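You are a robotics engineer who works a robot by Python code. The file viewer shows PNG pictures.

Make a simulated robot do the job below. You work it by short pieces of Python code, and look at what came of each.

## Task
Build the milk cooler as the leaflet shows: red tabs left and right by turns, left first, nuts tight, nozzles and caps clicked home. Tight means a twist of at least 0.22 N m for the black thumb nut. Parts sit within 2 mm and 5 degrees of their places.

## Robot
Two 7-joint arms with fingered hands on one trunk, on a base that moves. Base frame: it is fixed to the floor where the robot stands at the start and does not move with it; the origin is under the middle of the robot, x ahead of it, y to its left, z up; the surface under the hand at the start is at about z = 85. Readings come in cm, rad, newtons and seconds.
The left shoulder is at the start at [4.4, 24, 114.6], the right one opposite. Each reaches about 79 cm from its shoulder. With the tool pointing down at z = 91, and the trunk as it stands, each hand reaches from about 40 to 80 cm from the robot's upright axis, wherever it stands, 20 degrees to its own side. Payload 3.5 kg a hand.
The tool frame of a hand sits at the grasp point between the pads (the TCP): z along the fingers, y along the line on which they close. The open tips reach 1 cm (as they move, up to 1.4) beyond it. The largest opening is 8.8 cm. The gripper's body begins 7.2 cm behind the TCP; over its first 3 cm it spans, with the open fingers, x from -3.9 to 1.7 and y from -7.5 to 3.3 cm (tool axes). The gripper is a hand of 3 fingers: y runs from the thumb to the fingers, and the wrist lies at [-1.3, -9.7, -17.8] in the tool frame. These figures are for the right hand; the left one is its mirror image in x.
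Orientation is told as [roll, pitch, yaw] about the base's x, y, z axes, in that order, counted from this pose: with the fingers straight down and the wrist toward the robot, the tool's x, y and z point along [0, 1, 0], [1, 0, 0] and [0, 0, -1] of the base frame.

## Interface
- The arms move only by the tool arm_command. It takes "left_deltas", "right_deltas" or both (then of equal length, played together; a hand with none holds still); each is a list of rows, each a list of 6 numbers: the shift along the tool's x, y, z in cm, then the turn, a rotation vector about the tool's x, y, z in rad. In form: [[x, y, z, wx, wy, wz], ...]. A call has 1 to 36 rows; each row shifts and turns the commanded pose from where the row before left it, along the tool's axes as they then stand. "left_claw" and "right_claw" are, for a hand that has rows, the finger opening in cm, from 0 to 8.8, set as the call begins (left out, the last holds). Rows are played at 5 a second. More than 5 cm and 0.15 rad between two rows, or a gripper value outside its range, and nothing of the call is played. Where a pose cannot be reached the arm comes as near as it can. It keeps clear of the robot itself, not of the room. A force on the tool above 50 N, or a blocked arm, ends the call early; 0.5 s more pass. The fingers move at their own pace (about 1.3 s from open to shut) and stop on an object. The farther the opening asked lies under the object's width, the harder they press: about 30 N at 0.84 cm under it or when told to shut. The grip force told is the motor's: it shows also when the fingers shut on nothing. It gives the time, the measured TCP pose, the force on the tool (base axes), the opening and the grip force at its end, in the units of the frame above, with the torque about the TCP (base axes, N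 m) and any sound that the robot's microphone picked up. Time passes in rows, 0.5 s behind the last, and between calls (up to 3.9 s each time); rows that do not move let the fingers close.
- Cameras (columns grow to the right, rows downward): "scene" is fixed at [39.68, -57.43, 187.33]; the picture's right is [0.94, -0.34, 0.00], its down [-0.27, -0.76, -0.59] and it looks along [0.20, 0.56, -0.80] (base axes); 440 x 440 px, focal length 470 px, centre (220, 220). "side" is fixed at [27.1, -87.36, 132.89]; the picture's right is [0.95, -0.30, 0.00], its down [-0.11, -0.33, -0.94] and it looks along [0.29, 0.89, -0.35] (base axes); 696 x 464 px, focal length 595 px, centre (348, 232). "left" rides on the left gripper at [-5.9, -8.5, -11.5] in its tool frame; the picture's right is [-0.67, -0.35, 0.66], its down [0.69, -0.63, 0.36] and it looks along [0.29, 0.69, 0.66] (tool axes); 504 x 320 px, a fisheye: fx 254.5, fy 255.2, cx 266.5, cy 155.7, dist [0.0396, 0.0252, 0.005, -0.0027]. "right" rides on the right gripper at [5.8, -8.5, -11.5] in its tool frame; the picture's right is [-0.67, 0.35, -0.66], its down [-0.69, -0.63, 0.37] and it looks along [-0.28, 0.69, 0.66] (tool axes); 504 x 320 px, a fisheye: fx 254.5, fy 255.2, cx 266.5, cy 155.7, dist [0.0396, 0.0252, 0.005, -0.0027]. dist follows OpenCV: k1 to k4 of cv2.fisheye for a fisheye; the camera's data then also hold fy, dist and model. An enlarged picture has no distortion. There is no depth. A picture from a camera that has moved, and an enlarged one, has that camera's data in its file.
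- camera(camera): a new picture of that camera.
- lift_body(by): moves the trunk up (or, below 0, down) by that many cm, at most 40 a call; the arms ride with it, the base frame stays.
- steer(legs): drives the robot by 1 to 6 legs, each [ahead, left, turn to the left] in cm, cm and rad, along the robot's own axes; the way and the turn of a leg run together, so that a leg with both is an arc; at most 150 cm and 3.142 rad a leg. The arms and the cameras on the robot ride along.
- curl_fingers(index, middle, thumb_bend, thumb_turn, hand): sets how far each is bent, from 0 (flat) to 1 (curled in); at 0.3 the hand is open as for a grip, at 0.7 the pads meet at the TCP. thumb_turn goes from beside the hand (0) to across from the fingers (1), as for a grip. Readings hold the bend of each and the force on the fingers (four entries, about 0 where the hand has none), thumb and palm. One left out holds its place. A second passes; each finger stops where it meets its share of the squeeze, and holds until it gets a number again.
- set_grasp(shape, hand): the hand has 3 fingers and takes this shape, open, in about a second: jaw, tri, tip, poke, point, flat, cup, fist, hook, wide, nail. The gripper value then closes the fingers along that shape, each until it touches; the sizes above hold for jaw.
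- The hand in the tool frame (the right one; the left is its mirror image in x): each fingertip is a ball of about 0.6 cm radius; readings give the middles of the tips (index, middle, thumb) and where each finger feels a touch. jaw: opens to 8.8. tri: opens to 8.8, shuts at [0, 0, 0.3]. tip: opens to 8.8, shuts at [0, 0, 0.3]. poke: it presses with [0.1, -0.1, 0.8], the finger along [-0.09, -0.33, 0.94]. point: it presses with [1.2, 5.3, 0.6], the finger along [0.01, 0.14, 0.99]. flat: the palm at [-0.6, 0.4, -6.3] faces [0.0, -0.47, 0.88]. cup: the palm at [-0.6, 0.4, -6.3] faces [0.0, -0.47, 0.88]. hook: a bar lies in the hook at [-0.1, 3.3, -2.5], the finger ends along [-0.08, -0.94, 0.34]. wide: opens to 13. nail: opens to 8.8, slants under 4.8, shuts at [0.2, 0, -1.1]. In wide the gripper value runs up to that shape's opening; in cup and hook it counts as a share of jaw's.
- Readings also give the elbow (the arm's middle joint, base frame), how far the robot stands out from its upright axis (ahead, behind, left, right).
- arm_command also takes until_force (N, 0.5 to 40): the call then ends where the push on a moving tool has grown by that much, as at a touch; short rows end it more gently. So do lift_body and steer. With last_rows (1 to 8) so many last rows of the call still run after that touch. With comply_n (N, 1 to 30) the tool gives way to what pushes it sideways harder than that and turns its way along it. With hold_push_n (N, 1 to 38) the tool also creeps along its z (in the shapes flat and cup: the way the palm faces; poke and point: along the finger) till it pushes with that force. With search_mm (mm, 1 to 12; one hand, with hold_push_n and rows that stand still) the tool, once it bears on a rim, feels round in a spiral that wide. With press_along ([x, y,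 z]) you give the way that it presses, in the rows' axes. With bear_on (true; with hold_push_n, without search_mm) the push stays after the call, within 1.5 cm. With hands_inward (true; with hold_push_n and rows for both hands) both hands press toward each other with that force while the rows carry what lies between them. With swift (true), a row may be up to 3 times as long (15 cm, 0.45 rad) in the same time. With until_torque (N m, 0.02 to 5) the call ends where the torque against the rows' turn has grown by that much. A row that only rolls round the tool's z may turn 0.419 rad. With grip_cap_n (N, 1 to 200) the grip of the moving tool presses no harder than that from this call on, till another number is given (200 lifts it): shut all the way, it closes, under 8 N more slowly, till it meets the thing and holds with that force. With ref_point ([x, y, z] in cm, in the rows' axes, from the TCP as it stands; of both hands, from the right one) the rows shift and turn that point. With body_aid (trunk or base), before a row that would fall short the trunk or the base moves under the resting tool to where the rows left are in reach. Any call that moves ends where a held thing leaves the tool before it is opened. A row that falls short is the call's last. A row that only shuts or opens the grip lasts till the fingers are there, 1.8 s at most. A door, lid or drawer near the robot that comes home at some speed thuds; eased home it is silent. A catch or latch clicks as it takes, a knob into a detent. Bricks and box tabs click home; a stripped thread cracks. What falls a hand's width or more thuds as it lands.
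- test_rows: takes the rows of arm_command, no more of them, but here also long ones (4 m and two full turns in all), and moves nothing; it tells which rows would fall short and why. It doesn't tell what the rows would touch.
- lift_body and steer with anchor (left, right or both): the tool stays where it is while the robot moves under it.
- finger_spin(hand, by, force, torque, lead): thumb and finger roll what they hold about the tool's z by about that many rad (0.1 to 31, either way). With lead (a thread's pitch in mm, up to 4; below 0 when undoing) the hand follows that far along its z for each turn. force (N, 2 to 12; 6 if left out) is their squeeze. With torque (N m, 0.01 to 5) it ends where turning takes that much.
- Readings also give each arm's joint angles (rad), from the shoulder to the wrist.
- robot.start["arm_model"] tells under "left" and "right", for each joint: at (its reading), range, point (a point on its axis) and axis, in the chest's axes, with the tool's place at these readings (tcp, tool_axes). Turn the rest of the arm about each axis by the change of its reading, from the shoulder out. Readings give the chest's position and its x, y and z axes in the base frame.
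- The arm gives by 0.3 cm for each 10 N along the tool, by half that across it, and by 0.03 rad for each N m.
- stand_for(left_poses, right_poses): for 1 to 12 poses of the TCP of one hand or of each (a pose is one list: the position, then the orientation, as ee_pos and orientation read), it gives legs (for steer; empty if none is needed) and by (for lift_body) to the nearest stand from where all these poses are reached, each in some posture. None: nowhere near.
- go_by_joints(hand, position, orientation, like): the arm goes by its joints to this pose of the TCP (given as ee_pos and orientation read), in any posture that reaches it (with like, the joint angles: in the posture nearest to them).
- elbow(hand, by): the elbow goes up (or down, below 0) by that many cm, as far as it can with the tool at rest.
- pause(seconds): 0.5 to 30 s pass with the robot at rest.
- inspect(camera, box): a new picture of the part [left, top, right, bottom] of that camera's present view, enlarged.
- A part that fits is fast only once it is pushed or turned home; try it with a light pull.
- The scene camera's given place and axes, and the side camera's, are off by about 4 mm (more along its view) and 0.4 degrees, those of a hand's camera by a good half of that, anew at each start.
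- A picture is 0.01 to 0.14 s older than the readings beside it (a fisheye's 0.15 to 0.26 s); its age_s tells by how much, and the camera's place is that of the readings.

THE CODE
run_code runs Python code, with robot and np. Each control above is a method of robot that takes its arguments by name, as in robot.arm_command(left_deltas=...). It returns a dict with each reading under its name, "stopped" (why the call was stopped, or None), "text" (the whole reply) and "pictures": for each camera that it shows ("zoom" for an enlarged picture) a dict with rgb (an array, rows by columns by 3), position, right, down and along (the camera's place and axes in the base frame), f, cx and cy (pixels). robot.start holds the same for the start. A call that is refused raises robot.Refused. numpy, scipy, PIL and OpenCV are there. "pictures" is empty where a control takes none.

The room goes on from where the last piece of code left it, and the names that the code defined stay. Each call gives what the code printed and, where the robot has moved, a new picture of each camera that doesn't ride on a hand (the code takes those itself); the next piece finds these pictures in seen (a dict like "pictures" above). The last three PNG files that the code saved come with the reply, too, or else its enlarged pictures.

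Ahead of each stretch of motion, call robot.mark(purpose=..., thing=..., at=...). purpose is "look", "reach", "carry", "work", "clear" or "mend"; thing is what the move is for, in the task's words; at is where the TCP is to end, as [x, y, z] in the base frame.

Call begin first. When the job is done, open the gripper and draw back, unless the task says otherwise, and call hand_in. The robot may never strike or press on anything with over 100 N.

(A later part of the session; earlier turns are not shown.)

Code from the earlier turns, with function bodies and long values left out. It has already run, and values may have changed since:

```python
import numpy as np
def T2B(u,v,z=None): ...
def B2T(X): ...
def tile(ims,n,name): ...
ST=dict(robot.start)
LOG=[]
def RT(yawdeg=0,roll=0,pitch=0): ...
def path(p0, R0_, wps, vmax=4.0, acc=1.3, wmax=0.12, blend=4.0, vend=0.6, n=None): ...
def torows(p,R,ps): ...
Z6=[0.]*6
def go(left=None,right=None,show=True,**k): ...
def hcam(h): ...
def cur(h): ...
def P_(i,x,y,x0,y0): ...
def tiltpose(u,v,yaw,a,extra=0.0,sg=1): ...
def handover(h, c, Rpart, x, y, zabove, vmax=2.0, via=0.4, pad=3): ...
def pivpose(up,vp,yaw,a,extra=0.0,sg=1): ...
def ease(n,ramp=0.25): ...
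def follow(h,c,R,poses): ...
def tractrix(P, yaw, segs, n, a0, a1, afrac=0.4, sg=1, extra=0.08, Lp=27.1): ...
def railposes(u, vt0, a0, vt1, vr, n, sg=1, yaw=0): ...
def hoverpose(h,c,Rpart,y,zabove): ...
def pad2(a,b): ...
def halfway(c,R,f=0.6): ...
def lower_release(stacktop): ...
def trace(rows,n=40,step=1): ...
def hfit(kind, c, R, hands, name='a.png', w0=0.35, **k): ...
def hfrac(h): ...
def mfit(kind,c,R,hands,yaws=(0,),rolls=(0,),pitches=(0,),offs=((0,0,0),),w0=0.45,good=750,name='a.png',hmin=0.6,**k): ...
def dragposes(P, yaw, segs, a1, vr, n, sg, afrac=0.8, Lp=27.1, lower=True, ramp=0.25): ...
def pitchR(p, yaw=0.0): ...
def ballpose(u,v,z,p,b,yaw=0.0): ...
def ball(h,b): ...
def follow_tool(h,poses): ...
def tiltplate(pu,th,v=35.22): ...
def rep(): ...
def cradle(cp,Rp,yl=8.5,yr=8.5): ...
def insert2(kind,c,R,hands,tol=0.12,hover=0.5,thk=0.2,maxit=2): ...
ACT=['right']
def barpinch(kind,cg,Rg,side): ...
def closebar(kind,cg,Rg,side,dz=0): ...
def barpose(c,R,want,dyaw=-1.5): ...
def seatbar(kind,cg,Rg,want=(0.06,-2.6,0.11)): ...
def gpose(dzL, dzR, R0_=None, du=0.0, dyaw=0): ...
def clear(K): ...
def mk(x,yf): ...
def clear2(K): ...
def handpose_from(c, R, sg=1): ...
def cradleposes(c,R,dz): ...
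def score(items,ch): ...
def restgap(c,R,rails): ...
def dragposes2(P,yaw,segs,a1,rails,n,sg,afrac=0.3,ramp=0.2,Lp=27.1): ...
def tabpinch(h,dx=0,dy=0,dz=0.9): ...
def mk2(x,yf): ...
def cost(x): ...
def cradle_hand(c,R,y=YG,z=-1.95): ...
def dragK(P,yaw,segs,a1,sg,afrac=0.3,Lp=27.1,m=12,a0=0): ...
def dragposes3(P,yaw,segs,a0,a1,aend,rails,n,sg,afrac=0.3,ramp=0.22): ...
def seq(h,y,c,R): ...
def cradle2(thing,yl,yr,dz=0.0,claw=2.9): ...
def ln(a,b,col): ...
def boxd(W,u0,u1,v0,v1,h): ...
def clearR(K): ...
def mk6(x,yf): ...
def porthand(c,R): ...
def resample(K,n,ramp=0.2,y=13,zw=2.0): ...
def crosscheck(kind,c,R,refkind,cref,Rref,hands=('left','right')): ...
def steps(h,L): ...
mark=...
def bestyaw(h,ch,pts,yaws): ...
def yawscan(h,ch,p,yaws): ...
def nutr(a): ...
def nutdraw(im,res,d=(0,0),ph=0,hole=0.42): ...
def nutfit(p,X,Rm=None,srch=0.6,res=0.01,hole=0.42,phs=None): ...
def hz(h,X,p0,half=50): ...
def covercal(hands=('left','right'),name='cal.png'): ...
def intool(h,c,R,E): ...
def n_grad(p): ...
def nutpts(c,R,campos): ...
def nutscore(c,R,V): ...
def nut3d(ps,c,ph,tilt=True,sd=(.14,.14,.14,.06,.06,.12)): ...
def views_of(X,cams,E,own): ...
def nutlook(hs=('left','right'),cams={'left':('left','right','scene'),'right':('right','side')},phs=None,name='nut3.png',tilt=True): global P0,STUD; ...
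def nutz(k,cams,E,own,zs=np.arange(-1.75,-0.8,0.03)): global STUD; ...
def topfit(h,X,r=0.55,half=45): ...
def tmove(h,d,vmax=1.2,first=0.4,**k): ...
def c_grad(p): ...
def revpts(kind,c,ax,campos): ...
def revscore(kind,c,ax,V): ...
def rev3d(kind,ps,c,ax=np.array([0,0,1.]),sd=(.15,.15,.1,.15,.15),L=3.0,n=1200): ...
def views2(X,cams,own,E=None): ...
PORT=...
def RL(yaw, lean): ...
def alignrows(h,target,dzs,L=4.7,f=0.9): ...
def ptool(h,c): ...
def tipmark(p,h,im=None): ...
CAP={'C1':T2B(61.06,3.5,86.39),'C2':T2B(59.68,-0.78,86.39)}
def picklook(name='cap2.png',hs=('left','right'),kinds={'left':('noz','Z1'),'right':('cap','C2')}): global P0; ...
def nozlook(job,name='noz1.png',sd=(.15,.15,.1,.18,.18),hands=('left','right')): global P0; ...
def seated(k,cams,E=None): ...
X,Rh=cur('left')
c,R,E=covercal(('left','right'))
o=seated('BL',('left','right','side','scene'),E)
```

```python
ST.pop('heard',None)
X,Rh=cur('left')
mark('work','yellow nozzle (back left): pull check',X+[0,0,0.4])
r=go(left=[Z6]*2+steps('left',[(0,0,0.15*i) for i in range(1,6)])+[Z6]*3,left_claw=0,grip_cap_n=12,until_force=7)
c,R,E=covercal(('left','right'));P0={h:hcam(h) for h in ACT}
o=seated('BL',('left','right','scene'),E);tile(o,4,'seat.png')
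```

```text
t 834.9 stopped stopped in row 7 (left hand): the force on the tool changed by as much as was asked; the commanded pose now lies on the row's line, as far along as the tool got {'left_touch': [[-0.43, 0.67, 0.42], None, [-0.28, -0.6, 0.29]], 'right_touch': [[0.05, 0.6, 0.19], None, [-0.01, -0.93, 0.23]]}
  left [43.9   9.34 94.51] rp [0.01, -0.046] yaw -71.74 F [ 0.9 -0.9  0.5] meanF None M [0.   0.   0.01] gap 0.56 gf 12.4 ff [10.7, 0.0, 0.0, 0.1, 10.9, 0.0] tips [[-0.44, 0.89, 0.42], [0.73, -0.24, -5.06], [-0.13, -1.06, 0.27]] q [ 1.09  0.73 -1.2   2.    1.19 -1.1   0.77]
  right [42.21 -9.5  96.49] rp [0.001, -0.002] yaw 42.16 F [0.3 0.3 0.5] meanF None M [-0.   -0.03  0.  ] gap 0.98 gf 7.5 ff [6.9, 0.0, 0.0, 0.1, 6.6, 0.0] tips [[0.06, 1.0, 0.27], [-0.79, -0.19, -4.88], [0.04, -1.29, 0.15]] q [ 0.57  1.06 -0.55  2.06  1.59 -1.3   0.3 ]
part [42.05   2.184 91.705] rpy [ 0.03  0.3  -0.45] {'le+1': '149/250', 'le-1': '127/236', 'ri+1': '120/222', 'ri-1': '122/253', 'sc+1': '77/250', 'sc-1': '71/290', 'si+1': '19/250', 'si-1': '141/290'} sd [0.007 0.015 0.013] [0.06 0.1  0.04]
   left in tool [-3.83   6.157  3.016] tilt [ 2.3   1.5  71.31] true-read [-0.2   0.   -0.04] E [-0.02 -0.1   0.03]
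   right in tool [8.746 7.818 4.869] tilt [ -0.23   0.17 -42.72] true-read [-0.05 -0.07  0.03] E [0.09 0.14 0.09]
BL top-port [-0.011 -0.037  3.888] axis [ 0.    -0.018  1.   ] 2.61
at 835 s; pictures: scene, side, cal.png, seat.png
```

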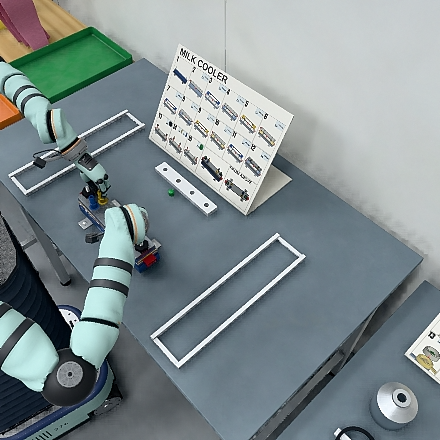

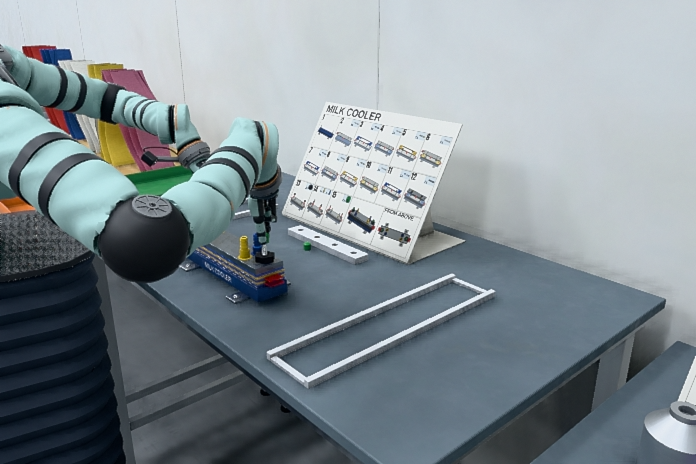

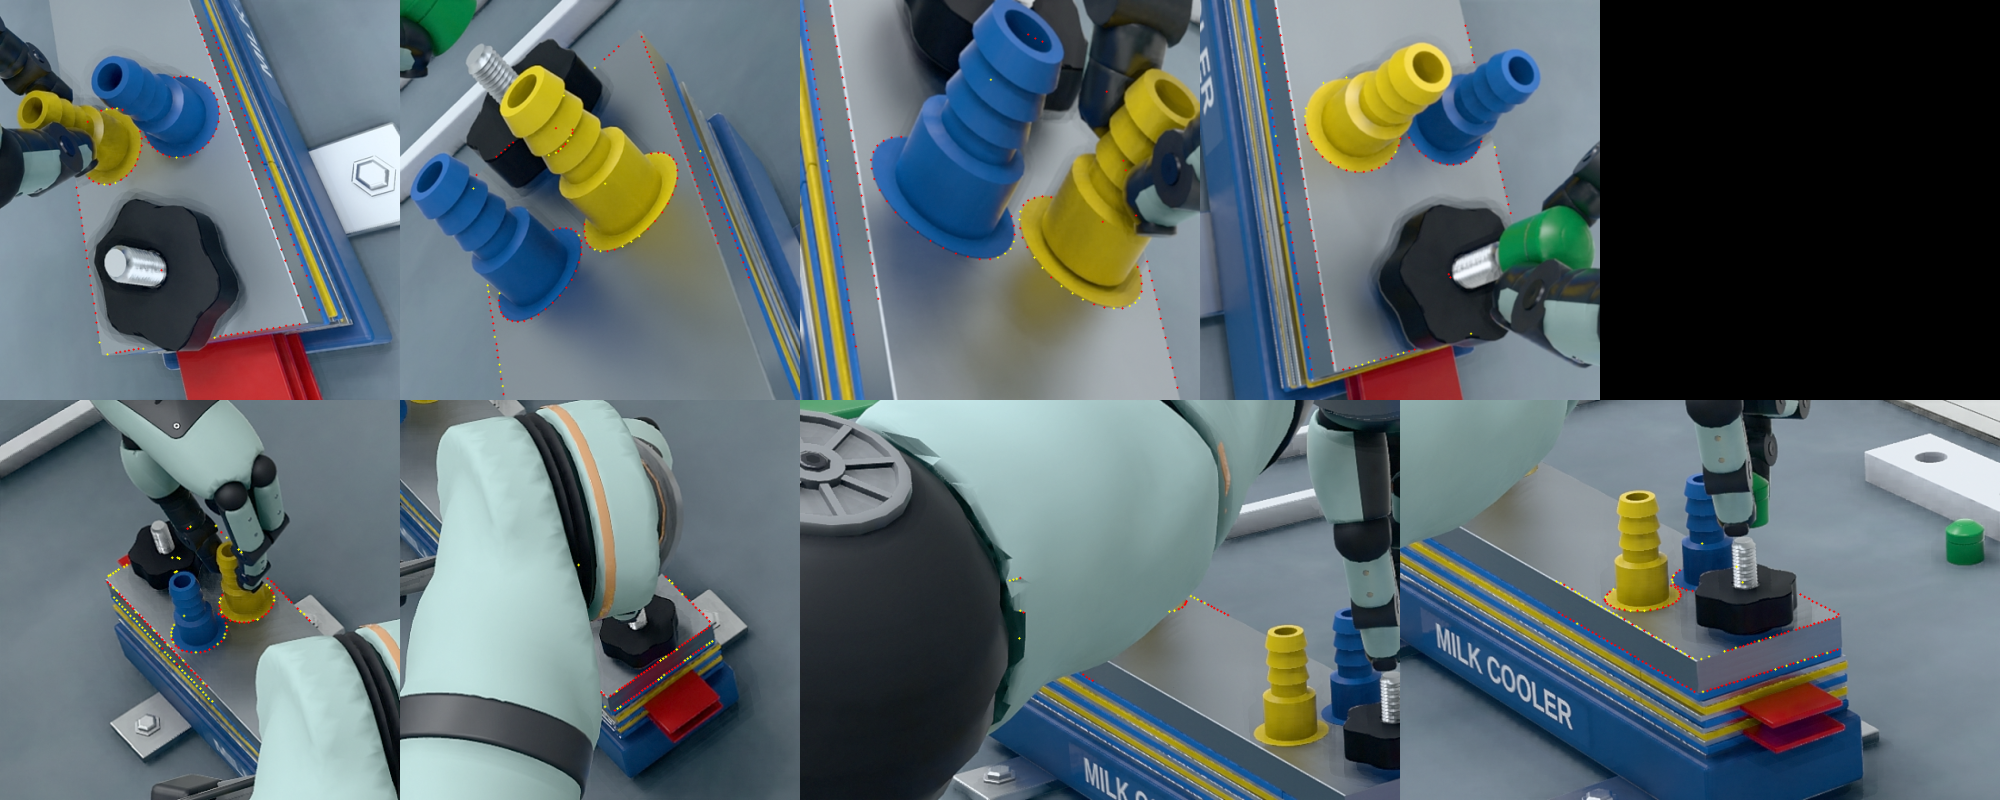

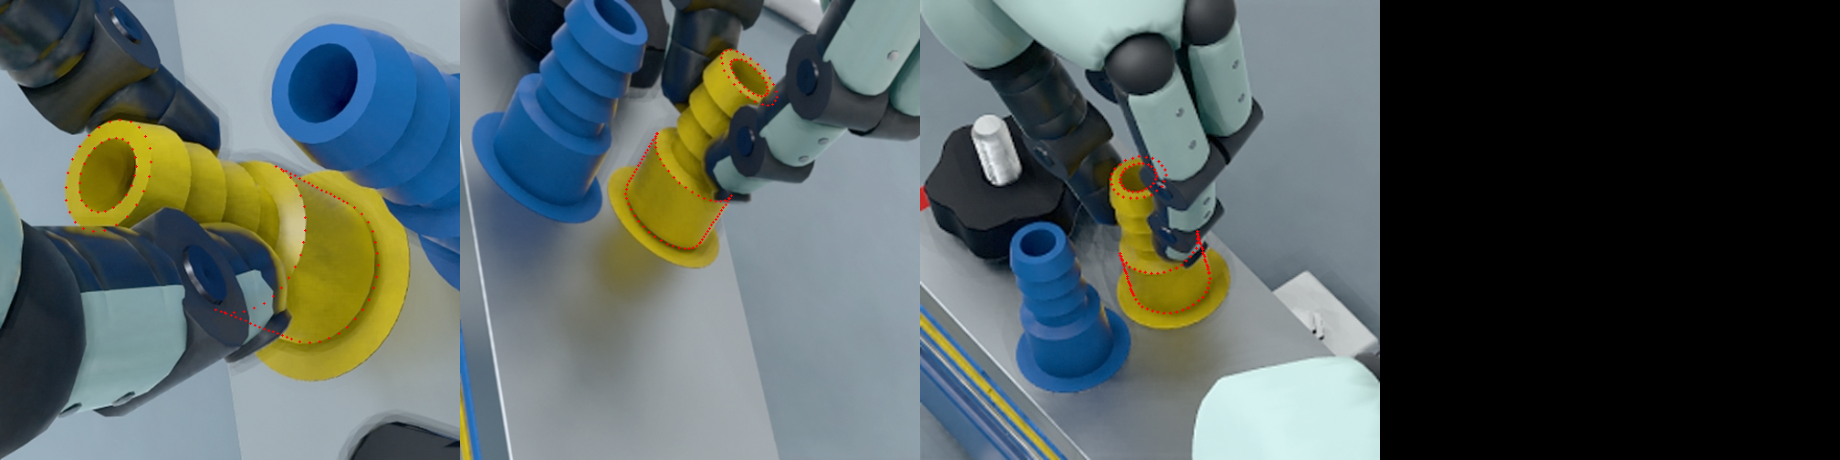

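```python
ST.pop('heard',None)
X,Rh=cur('left')
mark('mend','yellow nozzle (back left): lift it clear of its seat',X+[0,0,0.8])
r=go(left=steps('left',[(0,0,0.2*i) for i in range(1,6)])+[Z6]*3,until_force=11)
c,R,E=covercal(('left','right'));P0={h:hcam(h) for h in ACT}
c2,a2,o,s=rev3d('nozin',views2(PORT['BL']+[0,0,2.2],('left','right','scene'),None,E),PORT['BL']+[0,0,3.89+ST['left_ee_pos'][2]-94.51],sd=(.08,.08,.2,.06,.06))
print(B2T(c2-PORT['BL']).round(3),B2T(a2).round(3),s);tile(o,4,'seat.png')
```

```text
t 837.0 stopped None {'left_touch': [[-0.13, 0.58, 0.27], None, [-0.25, -0.7, 0.26]], 'right_touch': [[0.22, 0.73, 0.23], None, [0.06, -0.92, 0.23]], 'heard': 'pop'}
  left [43.68  9.3  95.54] rp [0.009, -0.043] yaw -71.74 F [-0.  -0.3  0.3] meanF [-0.07 -0.08  0.13] M [-0.01  0.    0.03] gap 0.65 gf 7.1 ff [6.3, 0.0, 0.1, 0.0, 6.2, 0.0] tips [[-0.06, 0.99, 0.38], [0.75, -0.14, -4.85], [-0.31, -1.17, 0.31]] q [ 1.11  0.74 -1.19  2.01  1.22 -1.12  0.78]
  right [42.2  -9.51 96.49] rp [0.001, -0.002] yaw 42.16 F [-0.  -0.3 -0.8] meanF [-0.07 -0.08  0.05] M [-0.01 -0.04  0.01] gap 0.99 gf 6.7 ff [7.1, 0.0, 0.1, 0.0, 6.9, 0.0] tips [[0.09, 0.96, 0.37], [-0.79, -0.19, -4.88], [0.04, -1.29, 0.15]] q [ 0.57  1.06 -0.55  2.06  1.59 -1.3   0.3 ]
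part [42.05   2.179 91.702] rpy [-0.01  0.24 -0.47] {'le+1': '105/250', 'le-1': '78/235', 'ri+1': '120/222', 'ri-1': '121/253', 'sc+1': '80/250', 'sc-1': '73/290', 'si+1': '18/250', 'si-1': '139/290'} sd [0.007 0.015 0.013] [0.06 0.11 0.04]
   left in tool [-3.857  6.363  4.019] tilt [ 2.12  1.46 71.3 ] true-read [-0.05  0.27 -0.06] E [-0.05  0.07  0.08]
   right in tool [8.741 7.819 4.858] tilt [ -0.26   0.13 -42.73] true-read [-0.05 -0.06  0.02] E [0.1  0.15 0.08]
[0.111 0.159 4.771] [0.017 0.016 1.   ] 2.470731527021348
at 837 s; pictures: scene, side, cal.png, seat.png
```

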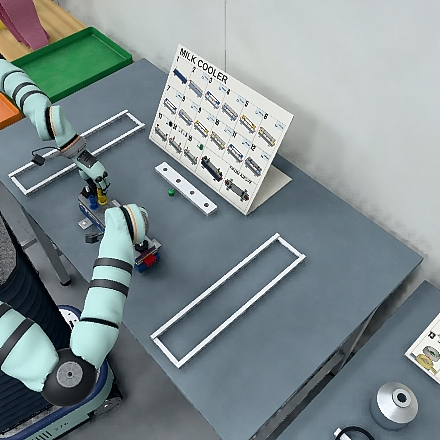

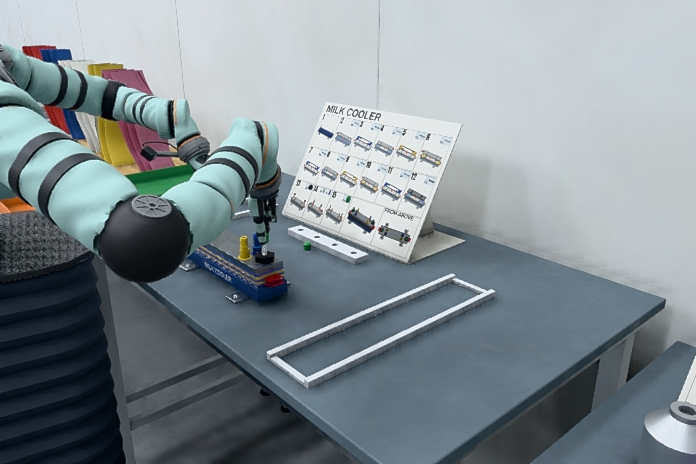

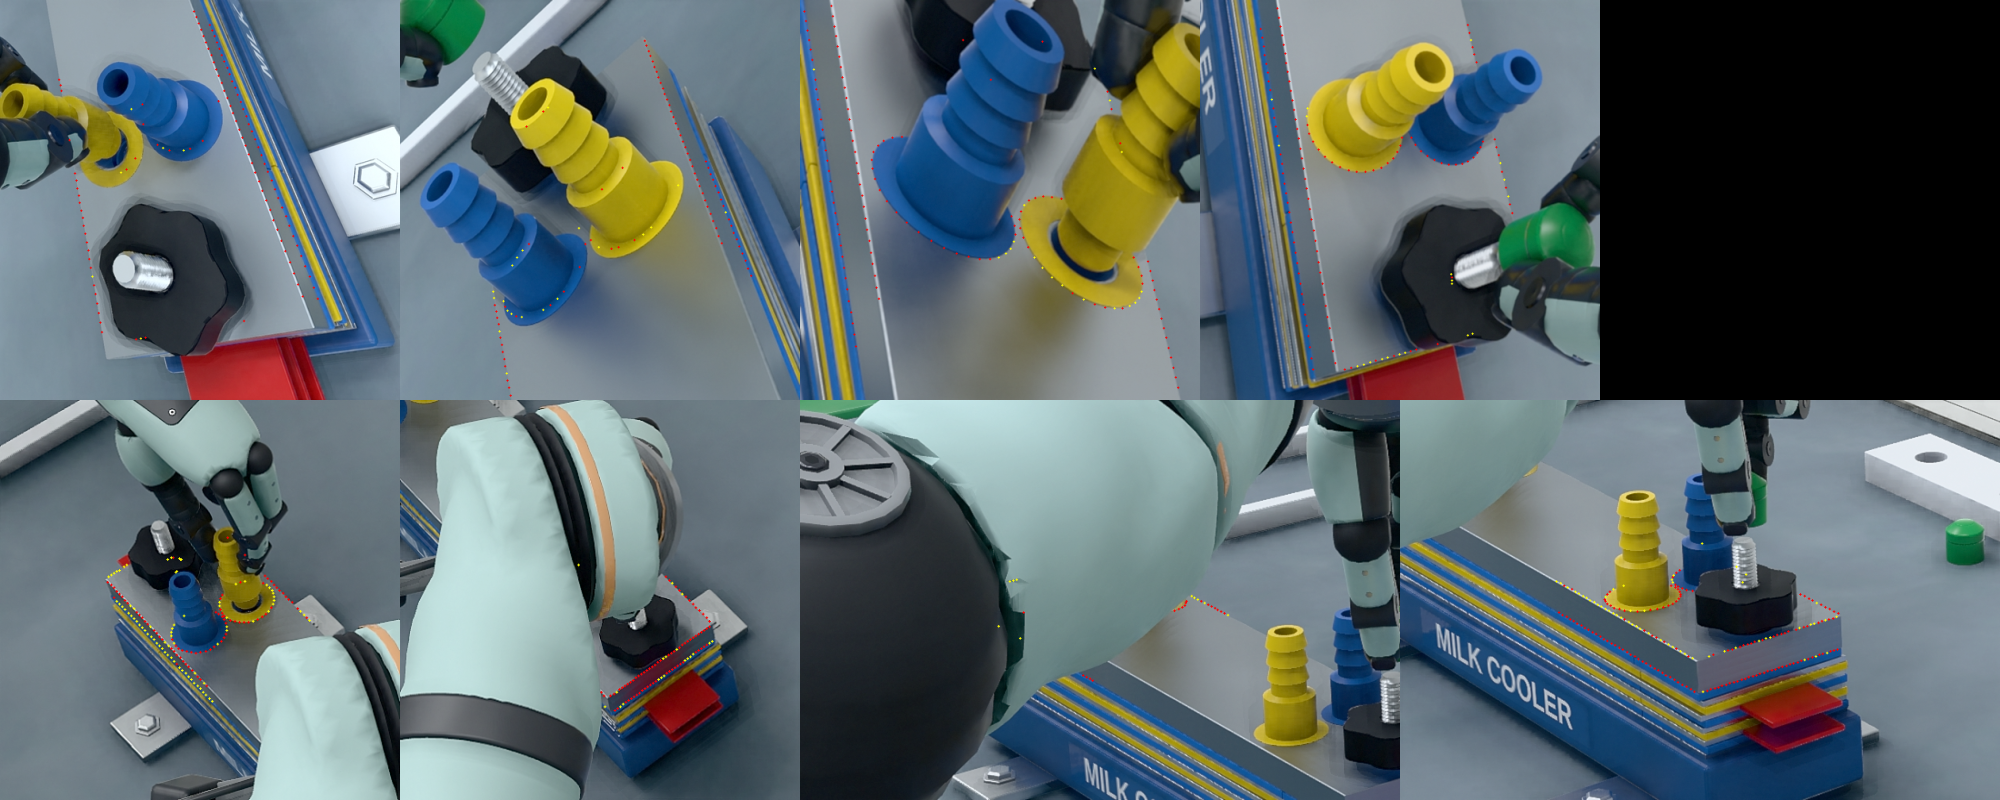

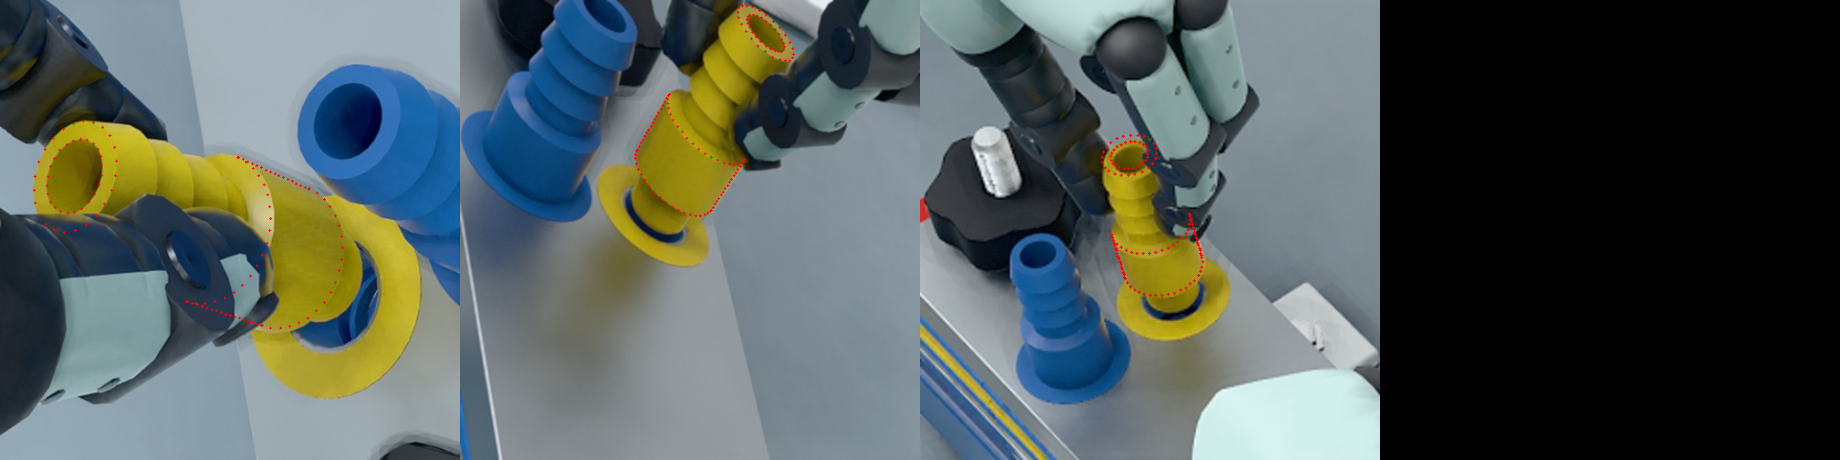

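```python
ST.pop('heard',None)
X,Rh=cur('left')
mark('work','yellow nozzle (back left): press home',X-[0,0,1.3])
r=go(left=steps('left',[(-0.03,-0.06,-0.1),(-0.05,-0.08,-0.3),(-0.05,-0.08,-0.55),(-0.05,-0.08,-0.8),(-0.05,-0.08,-1.05),(-0.05,-0.08,-1.3),(-0.05,-0.08,-1.55),(-0.05,-0.08,-1.75)])+[Z6]*3,until_force=15)
c,R,E=covercal(('left','right'));P0={h:hcam(h) for h in ACT}
o=seated('BL',('left','right','scene'),E);tile(o,4,'seat.png')
```

```text
t 839.3 stopped None {'left_touch': [[0.03, 0.54, 0.33], None, [-0.09, -0.63, 0.26]], 'right_touch': [[0.16, 0.69, 0.31], None, [0.11, -0.85, 0.19]], 'heard': 'snap'}
  left [43.63  9.38 94.27] rp [0.011, -0.046] yaw -71.69 F [ 0.3 -0.7 10.1] meanF [-0.75  0.43 10.03] M [ 0.01 -0.01 -0.04] gap 0.63 gf 12.1 ff [12.9, 0.0, 0.0, 0.0, 13.5, 0.0] tips [[-0.09, 0.92, 0.34], [0.69, -0.18, -5.01], [-0.06, -0.97, 0.08]] q [ 1.08  0.72 -1.2   1.99  1.18 -1.1   0.76]
  right [42.27 -9.48 96.47] rp [0.001, -0.002] yaw 42.16 F [ 0.5  1.  -0.2] meanF [ 0.17 -0.23 -0.02] M [-0.02 -0.02 -0.04] gap 0.99 gf 7.2 ff [7.2, 0.0, 0.0, 0.0, 6.9, 0.1] tips [[0.09, 0.96, 0.37], [-0.79, -0.19, -4.88], [0.04, -1.29, 0.15]] q [ 0.57  1.06 -0.55  2.06  1.59 -1.3   0.3 ]
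part [42.06   2.19  91.695] rpy [-0.01  0.26 -0.41] {'le+1': '147/250', 'le-1': '127/240', 'ri+1': '106/224', 'ri-1': '121/253', 'sc+1': '77/250', 'sc-1': '69/290', 'si+1': '21/250', 'si-1': '147/290'} sd [0.007 0.015 0.013] [0.06 0.1  0.04]
   left in tool [-3.7    6.071  2.642] tilt [ 2.33  1.52 71.29] true-read [-0.02 -0.16 -0.19] E [-0.03 -0.1   0.05]
   right in tool [8.716 7.829 4.875] tilt [ -0.26   0.19 -42.72] true-read [-0.12 -0.07  0.05] E [0.14 0.16 0.07]
BL top-port [ 0.082 -0.089  3.729] axis [ 0.011 -0.023  1.   ] 2.5
at 839 s; pictures: scene, side, cal.png, seat.png
```

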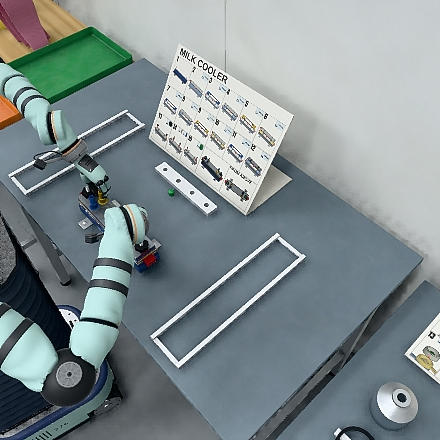

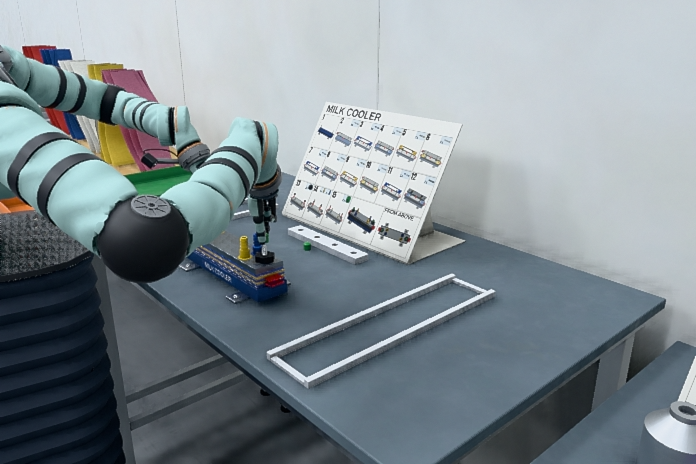

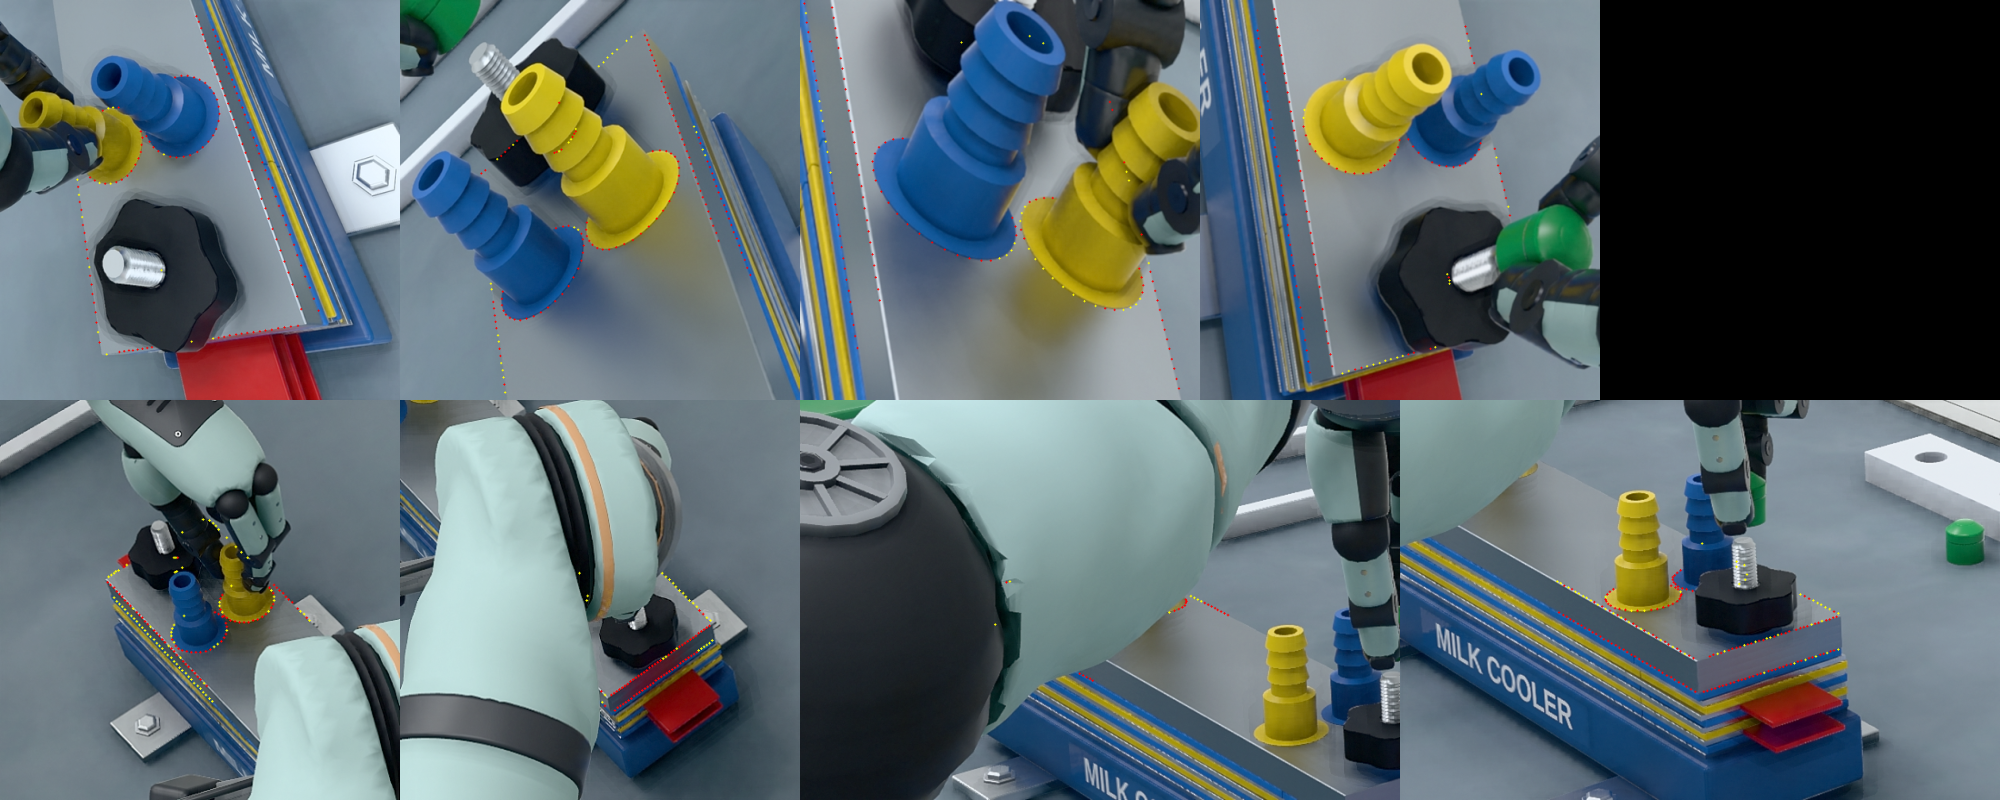

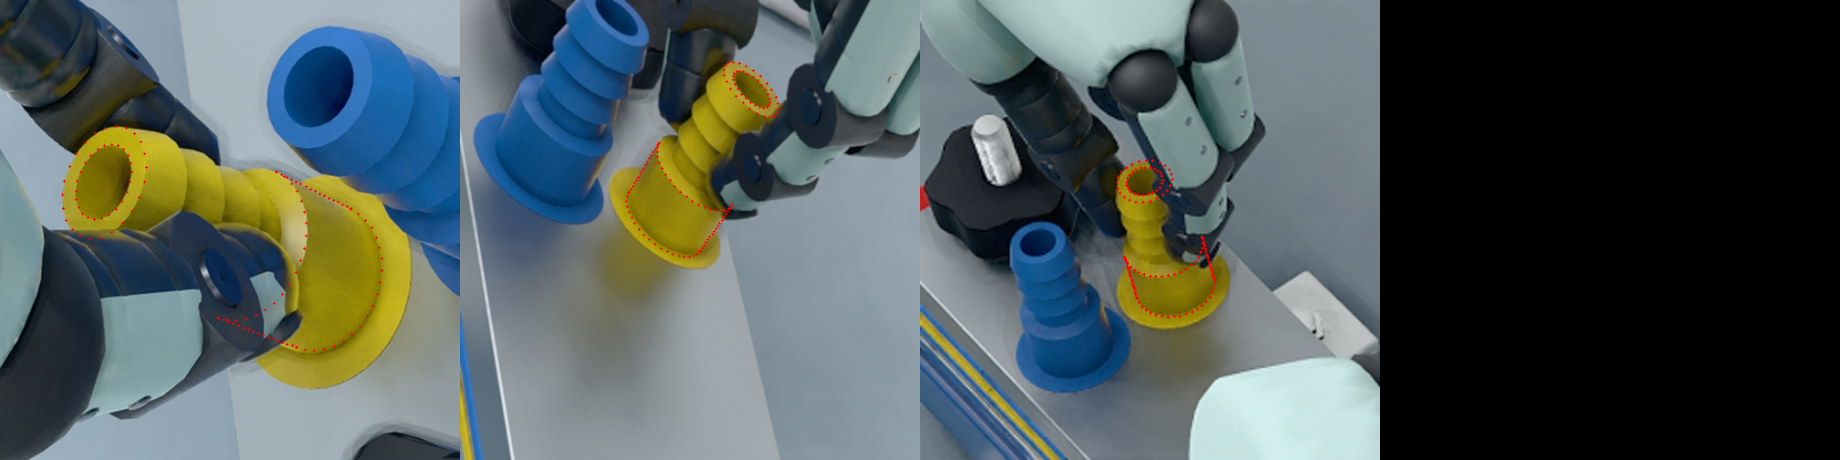

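```python
ST.pop('heard',None)
X,Rh=cur('left')
mark('work','yellow nozzle (back left): light pull check',X+[0,0,0.3])
r=go(left=steps('left',[(0,0,0.3),(0,0,0.58),(0,0,0.74)])+[Z6]*3)
nozlook([('right','SR',('right','left','side'),'cap')])
c,R,E=covercal(('left','right'));P0={h:hcam(h) for h in ACT}
o=seated('BL',('left','right','scene'),E);tile(o,4,'seat.png')
```

```text
t 840.6 stopped None {'left_touch': [[-0.16, 0.59, 0.29], None, [-0.04, -0.78, 0.32]], 'right_touch': [[0.23, 0.67, 0.34], None, [0.1, -0.88, 0.15]]}
  left [43.72  9.23 94.31] rp [0.009, -0.045] yaw -71.74 F [-0.2  0.2 -3.3] meanF [-1.21  0.37 -3.89] M [ 0.    0.   -0.01] gap 0.6 gf 11.9 ff [11.2, 0.1, 0.0, 0.1, 11.7, 0.0] tips [[-0.09, 0.92, 0.34], [0.69, -0.18, -5.01], [-0.06, -0.97, 0.08]] q [ 1.09  0.72 -1.2   1.99  1.19 -1.1   0.77]
  right [42.34 -9.53 96.42] rp [0.001, -0.002] yaw 42.16 F [-0.4 -0.1  0.6] meanF [-0.01  0.04  0.19] M [-0.    0.02  0.03] gap 0.99 gf 6.5 ff [7.1, 0.1, 0.1, 0.1, 6.9, 0.0] tips [[0.09, 0.96, 0.37], [-0.79, -0.19, -4.88], [0.04, -1.29, 0.15]] q [ 0.57  1.06 -0.55  2.06  1.59 -1.3   0.3 ]
part [42.055  2.184 91.708] rpy [ 0.04  0.22 -0.45] {'le+1': '152/250', 'le-1': '127/237', 'ri+1': '118/221', 'ri-1': '125/253', 'sc+1': '66/250', 'sc-1': '71/290', 'si+1': '10/250', 'si-1': '141/290'} sd [0.008 0.016 0.014] [0.06 0.1  0.04]
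   left in tool [-3.734  6.056  2.836] tilt [ 2.22  1.32 71.31] true-read [-0.07 -0.02 -0.  ] E [ 0.07 -0.21  0.04]
   right in tool [8.761 7.806 4.866] tilt [ -0.22   0.12 -42.71] true-read [-0.16 -0.04  0.1 ] E [0.12 0.15 0.07]
right top-port [ 0.041 -0.133  2.137] tip-port [-0.036 -0.105  0.79 ] axis [ 0.057 -0.021  0.998] top in tool [ 0.11 -0.06 -0.39] 2.211
part [42.054  2.184 91.705] rpy [ 0.02  0.23 -0.45] {'le+1': '153/250', 'le-1': '130/238', 'ri+1': '116/221', 'ri-1': '127/253', 'sc+1': '80/250', 'sc-1': '70/290', 'si+1': '15/250', 'si-1': '142/290'} sd [0.008 0.015 0.014] [0.06 0.1  0.04]
   left in tool [-3.734  6.056  2.836] tilt [ 2.21  1.33 71.31] true-read [-0.07 -0.02 -0.01] E [ 0.07 -0.21  0.04]
   right in tool [8.761 7.802 4.86 ] tilt [ -0.24   0.12 -42.72] true-read [-0.16 -0.03  0.09] E [0.12 0.15 0.06]
BL top-port [ 0.127 -0.096  3.752] axis [ 0.023 -0.036  0.999] 2.54
at 841 s; pictures: scene, side, noz1.png, cal.png, seat.png
```

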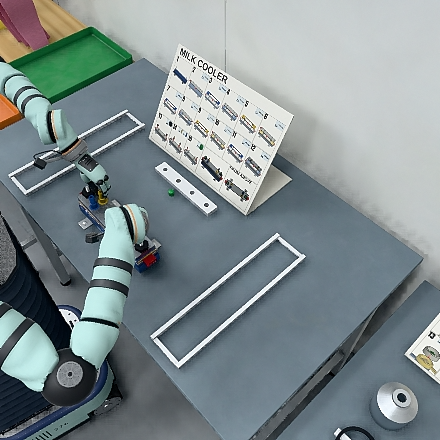

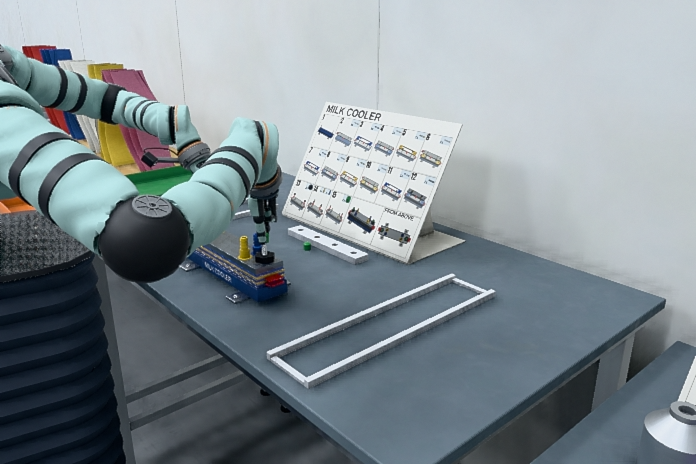

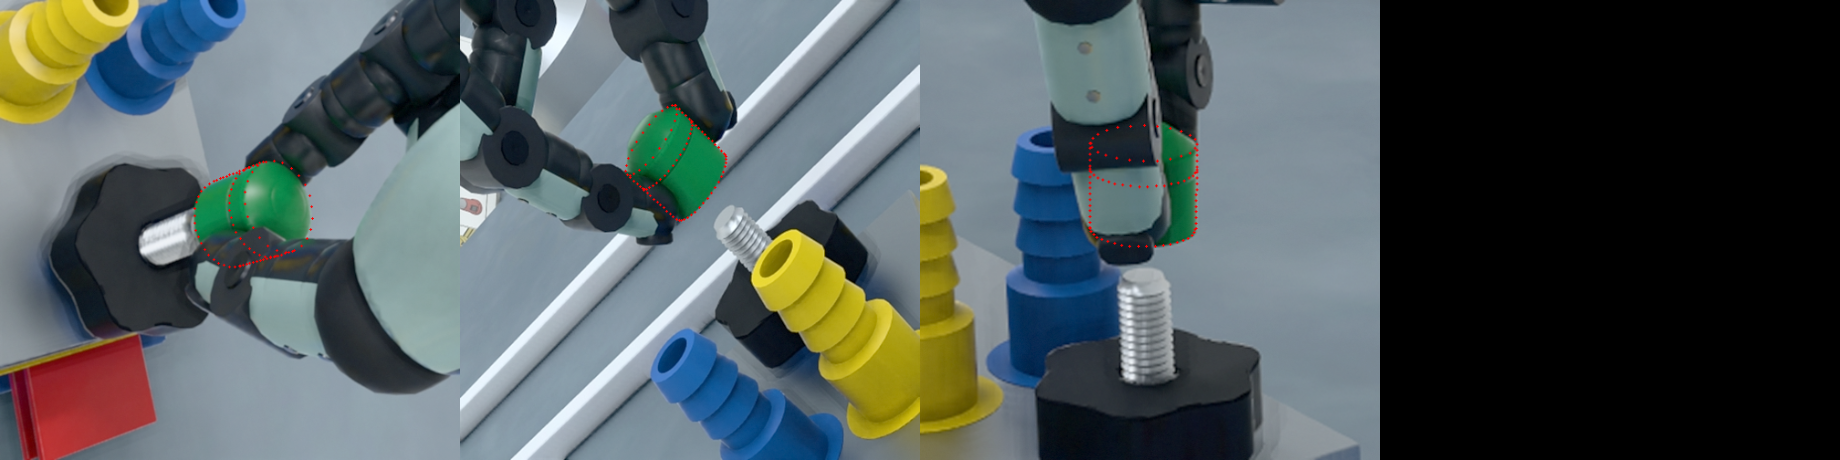

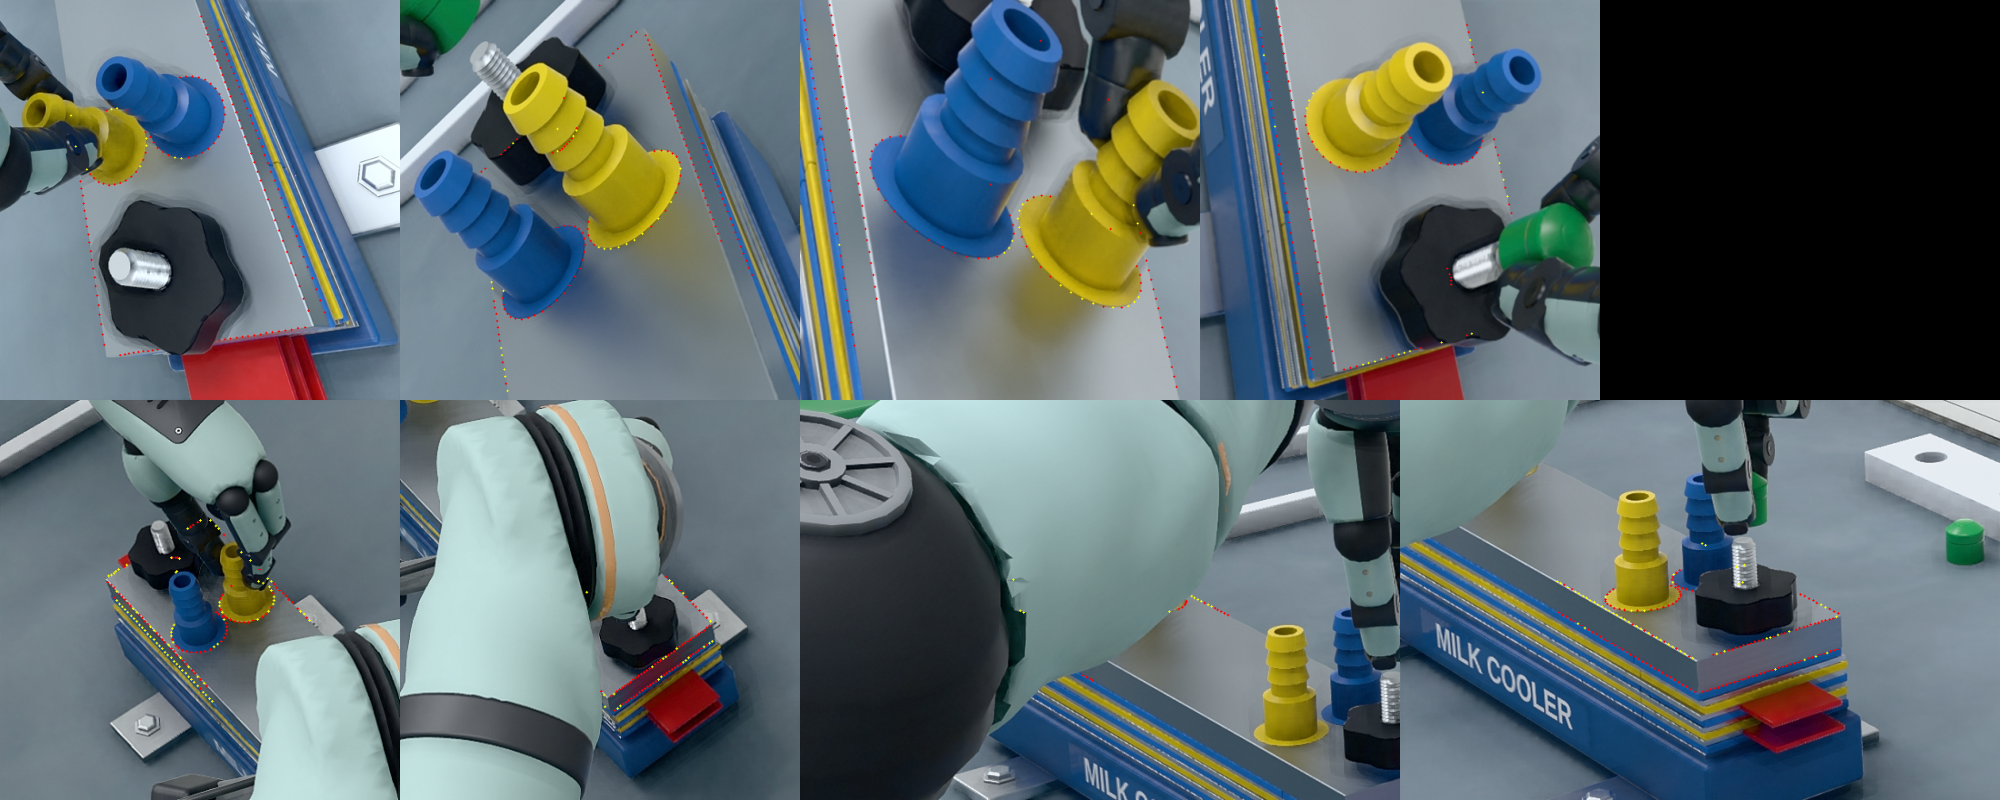

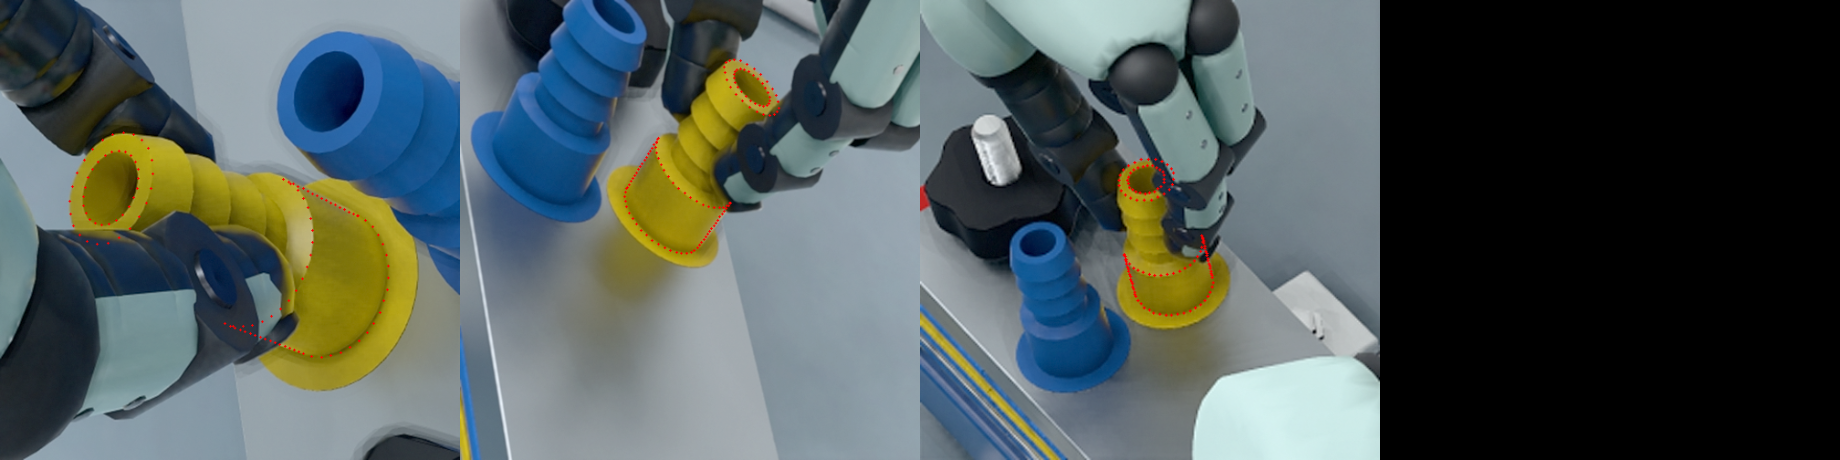

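```python
ST.pop('heard',None)
X,Rh=cur('left');Rg=RT(-65)
G=CAP['C1']-Rg@np.array([-0.05,-0.1,-0.3])
print(B2T(G).round(2))
pre=G+[0,0,2.6]
rowsL=steps('left',[(0,0,-0.15),(0,0,-0.15)])
p0=X+[0,0,-0.15]
rowsL+=torows(p0,Rh,path(p0,Rh,[(X+[0,0,3.6],Rh,0.8),(T2B(52,7,98.5),Rg,2.0),(G+[0,0,6.0],Rg,1.5),(pre,Rg)],vmax=3.0,acc=0.8))
rowsR=[Z6]*3+alignrows('right',PORT['SR'],[(0.7,0.3),(0.55,0.6),(0.4,0.9),(0.3,1.0)],L=1.35,f=0.5)
print(len(rowsL));trace({'left':rowsL,'right':rowsR})
n=len(rowsL)
print(robot.test_rows(left_deltas=rowsL,right_deltas=rowsR+[Z6]*(n-len(rowsR)))['text'][:400])
```

```text
[61.15  3.43 86.09]
15
left [[43.7, 9.2, 94.2], [43.7, 9.2, 94.2], [43.7, 9.2, 94.8], [43.7, 9.2, 96.3], [44.5, 9.0, 98.0], [47.2, 8.3, 98.2], [50.0, 7.5, 98.4], [52.7, 6.7, 97.9], [55.0, 5.8, 96.4], [57.3, 4.9, 94.8], [59.4, 4.1, 93.3], [60.9, 3.5, 91.9], [61.1, 3.4, 90.3], [61.1, 3.4, 89.2], [61.1, 3.4, 88.7]]
right [[42.3, -9.5, 96.4], [42.3, -9.5, 96.4], [42.3, -9.5, 96.4], [42.3, -9.5, 96.3], [42.3, -9.5, 96.2], [42.3, -9.4, 96.0], [42.4, -9.4, 95.9]]
every row is in reach
left fingertips at the last pose, as now bent (base frame): [[55.3, 26.9, 88.5], [55.0, 28.2, 93.9], [53.9, 28.1, 88.7]]
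right fingertips at the last pose, as now bent (base frame): [[42.9, 9.2, 95.6], [43.0, 7.8, 100.9], [41.9, 7.1, 95.7]]
at 841 s; pictures: scene, side
```

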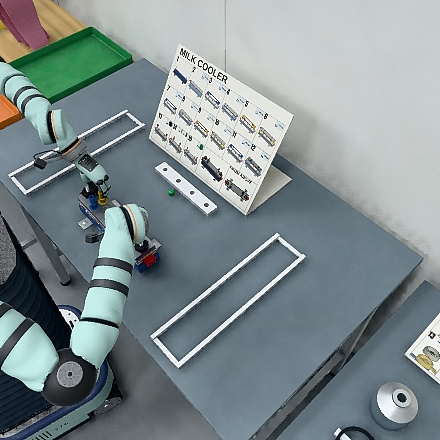

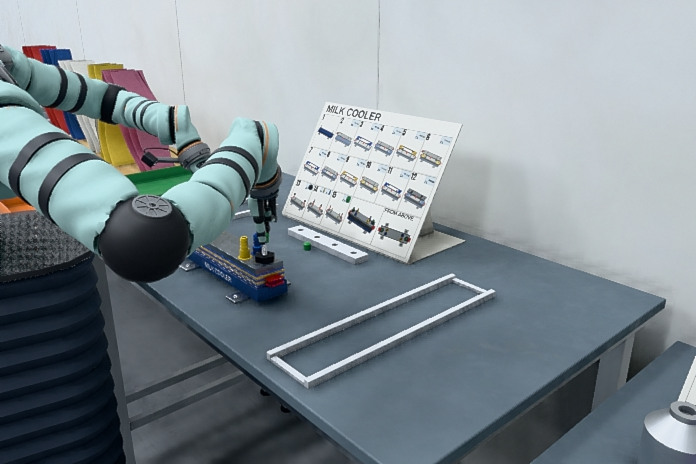

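```python
mark('reach','green cap (left one); right cap lined up over its stud',pre)
rowsL2=rowsL[:2]+[Z6]+rowsL[2:]
r=go(left=rowsL2,right=rowsR,left_claw=2.9)
nozlook([('right','SR',('right','side'),'cap')],hands=('right',))
picklook('cap2.png',hs=('left',),kinds={'left':('cap','C1')})
```

```text
t 844.8 stopped None {'right_touch': [[0.2, 0.68, 0.29], None, [0.15, -0.92, 0.19]]}
  left [61.14  3.49 88.94] rp [0.005, 0.002] yaw -65.21 F [ 0.2  0.8 -0.1] meanF None M [ 0.01 -0.    0.  ] gap 2.81 gf 0.0 ff [0.0, 0.0, 0.1, 0.0, 0.1, 0.1] tips [[0.01, 2.14, 0.34], [0.69, -0.51, -3.89], [-0.06, -2.03, 0.31]] q [ 1.22  0.31 -1.13  0.94  1.52 -0.91  0.06]
  right [42.23 -9.28 95.82] rp [-0.025, -0.014] yaw 42.22 F [-0.   0.9  0. ] meanF None M [-0.03  0.03  0.01] gap 0.99 gf 7.3 ff [7.1, 0.0, 0.0, 0.0, 6.9, 0.0] tips [[0.09, 0.96, 0.37], [-0.79, -0.19, -4.88], [0.04, -1.29, 0.15]] q [ 0.55  1.05 -0.55  2.08  1.53 -1.28  0.3 ]
part [42.049  2.183 91.685] rpy [-0.07  0.53 -0.46] {'ri+1': '96/210', 'ri-1': '102/253', 'sc+1': '83/250', 'sc-1': '76/290', 'si+1': '8/250', 'si-1': '145/290'} sd [0.007 0.015 0.014] [0.07 0.12 0.04]
   right in tool [8.791 7.594 4.163] tilt [  0.47   2.03 -42.61] true-read [-0.02 -0.11  0.15] E [0.01 0.04 0.12]
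right top-port [0.063 0.056 1.548] tip-port [-0.043  0.026  0.202] axis [0.078 0.022 0.997] top in tool [ 0.11 -0.06 -0.36] 1.46
left in tool [ 0.13 -0.07  2.54] off [0.09 0.31 0.  ] TC-cur [-0.15  0.14 -0.01]
at 845 s; pictures: scene, side, cal.png, noz1.png, cap2.png
```

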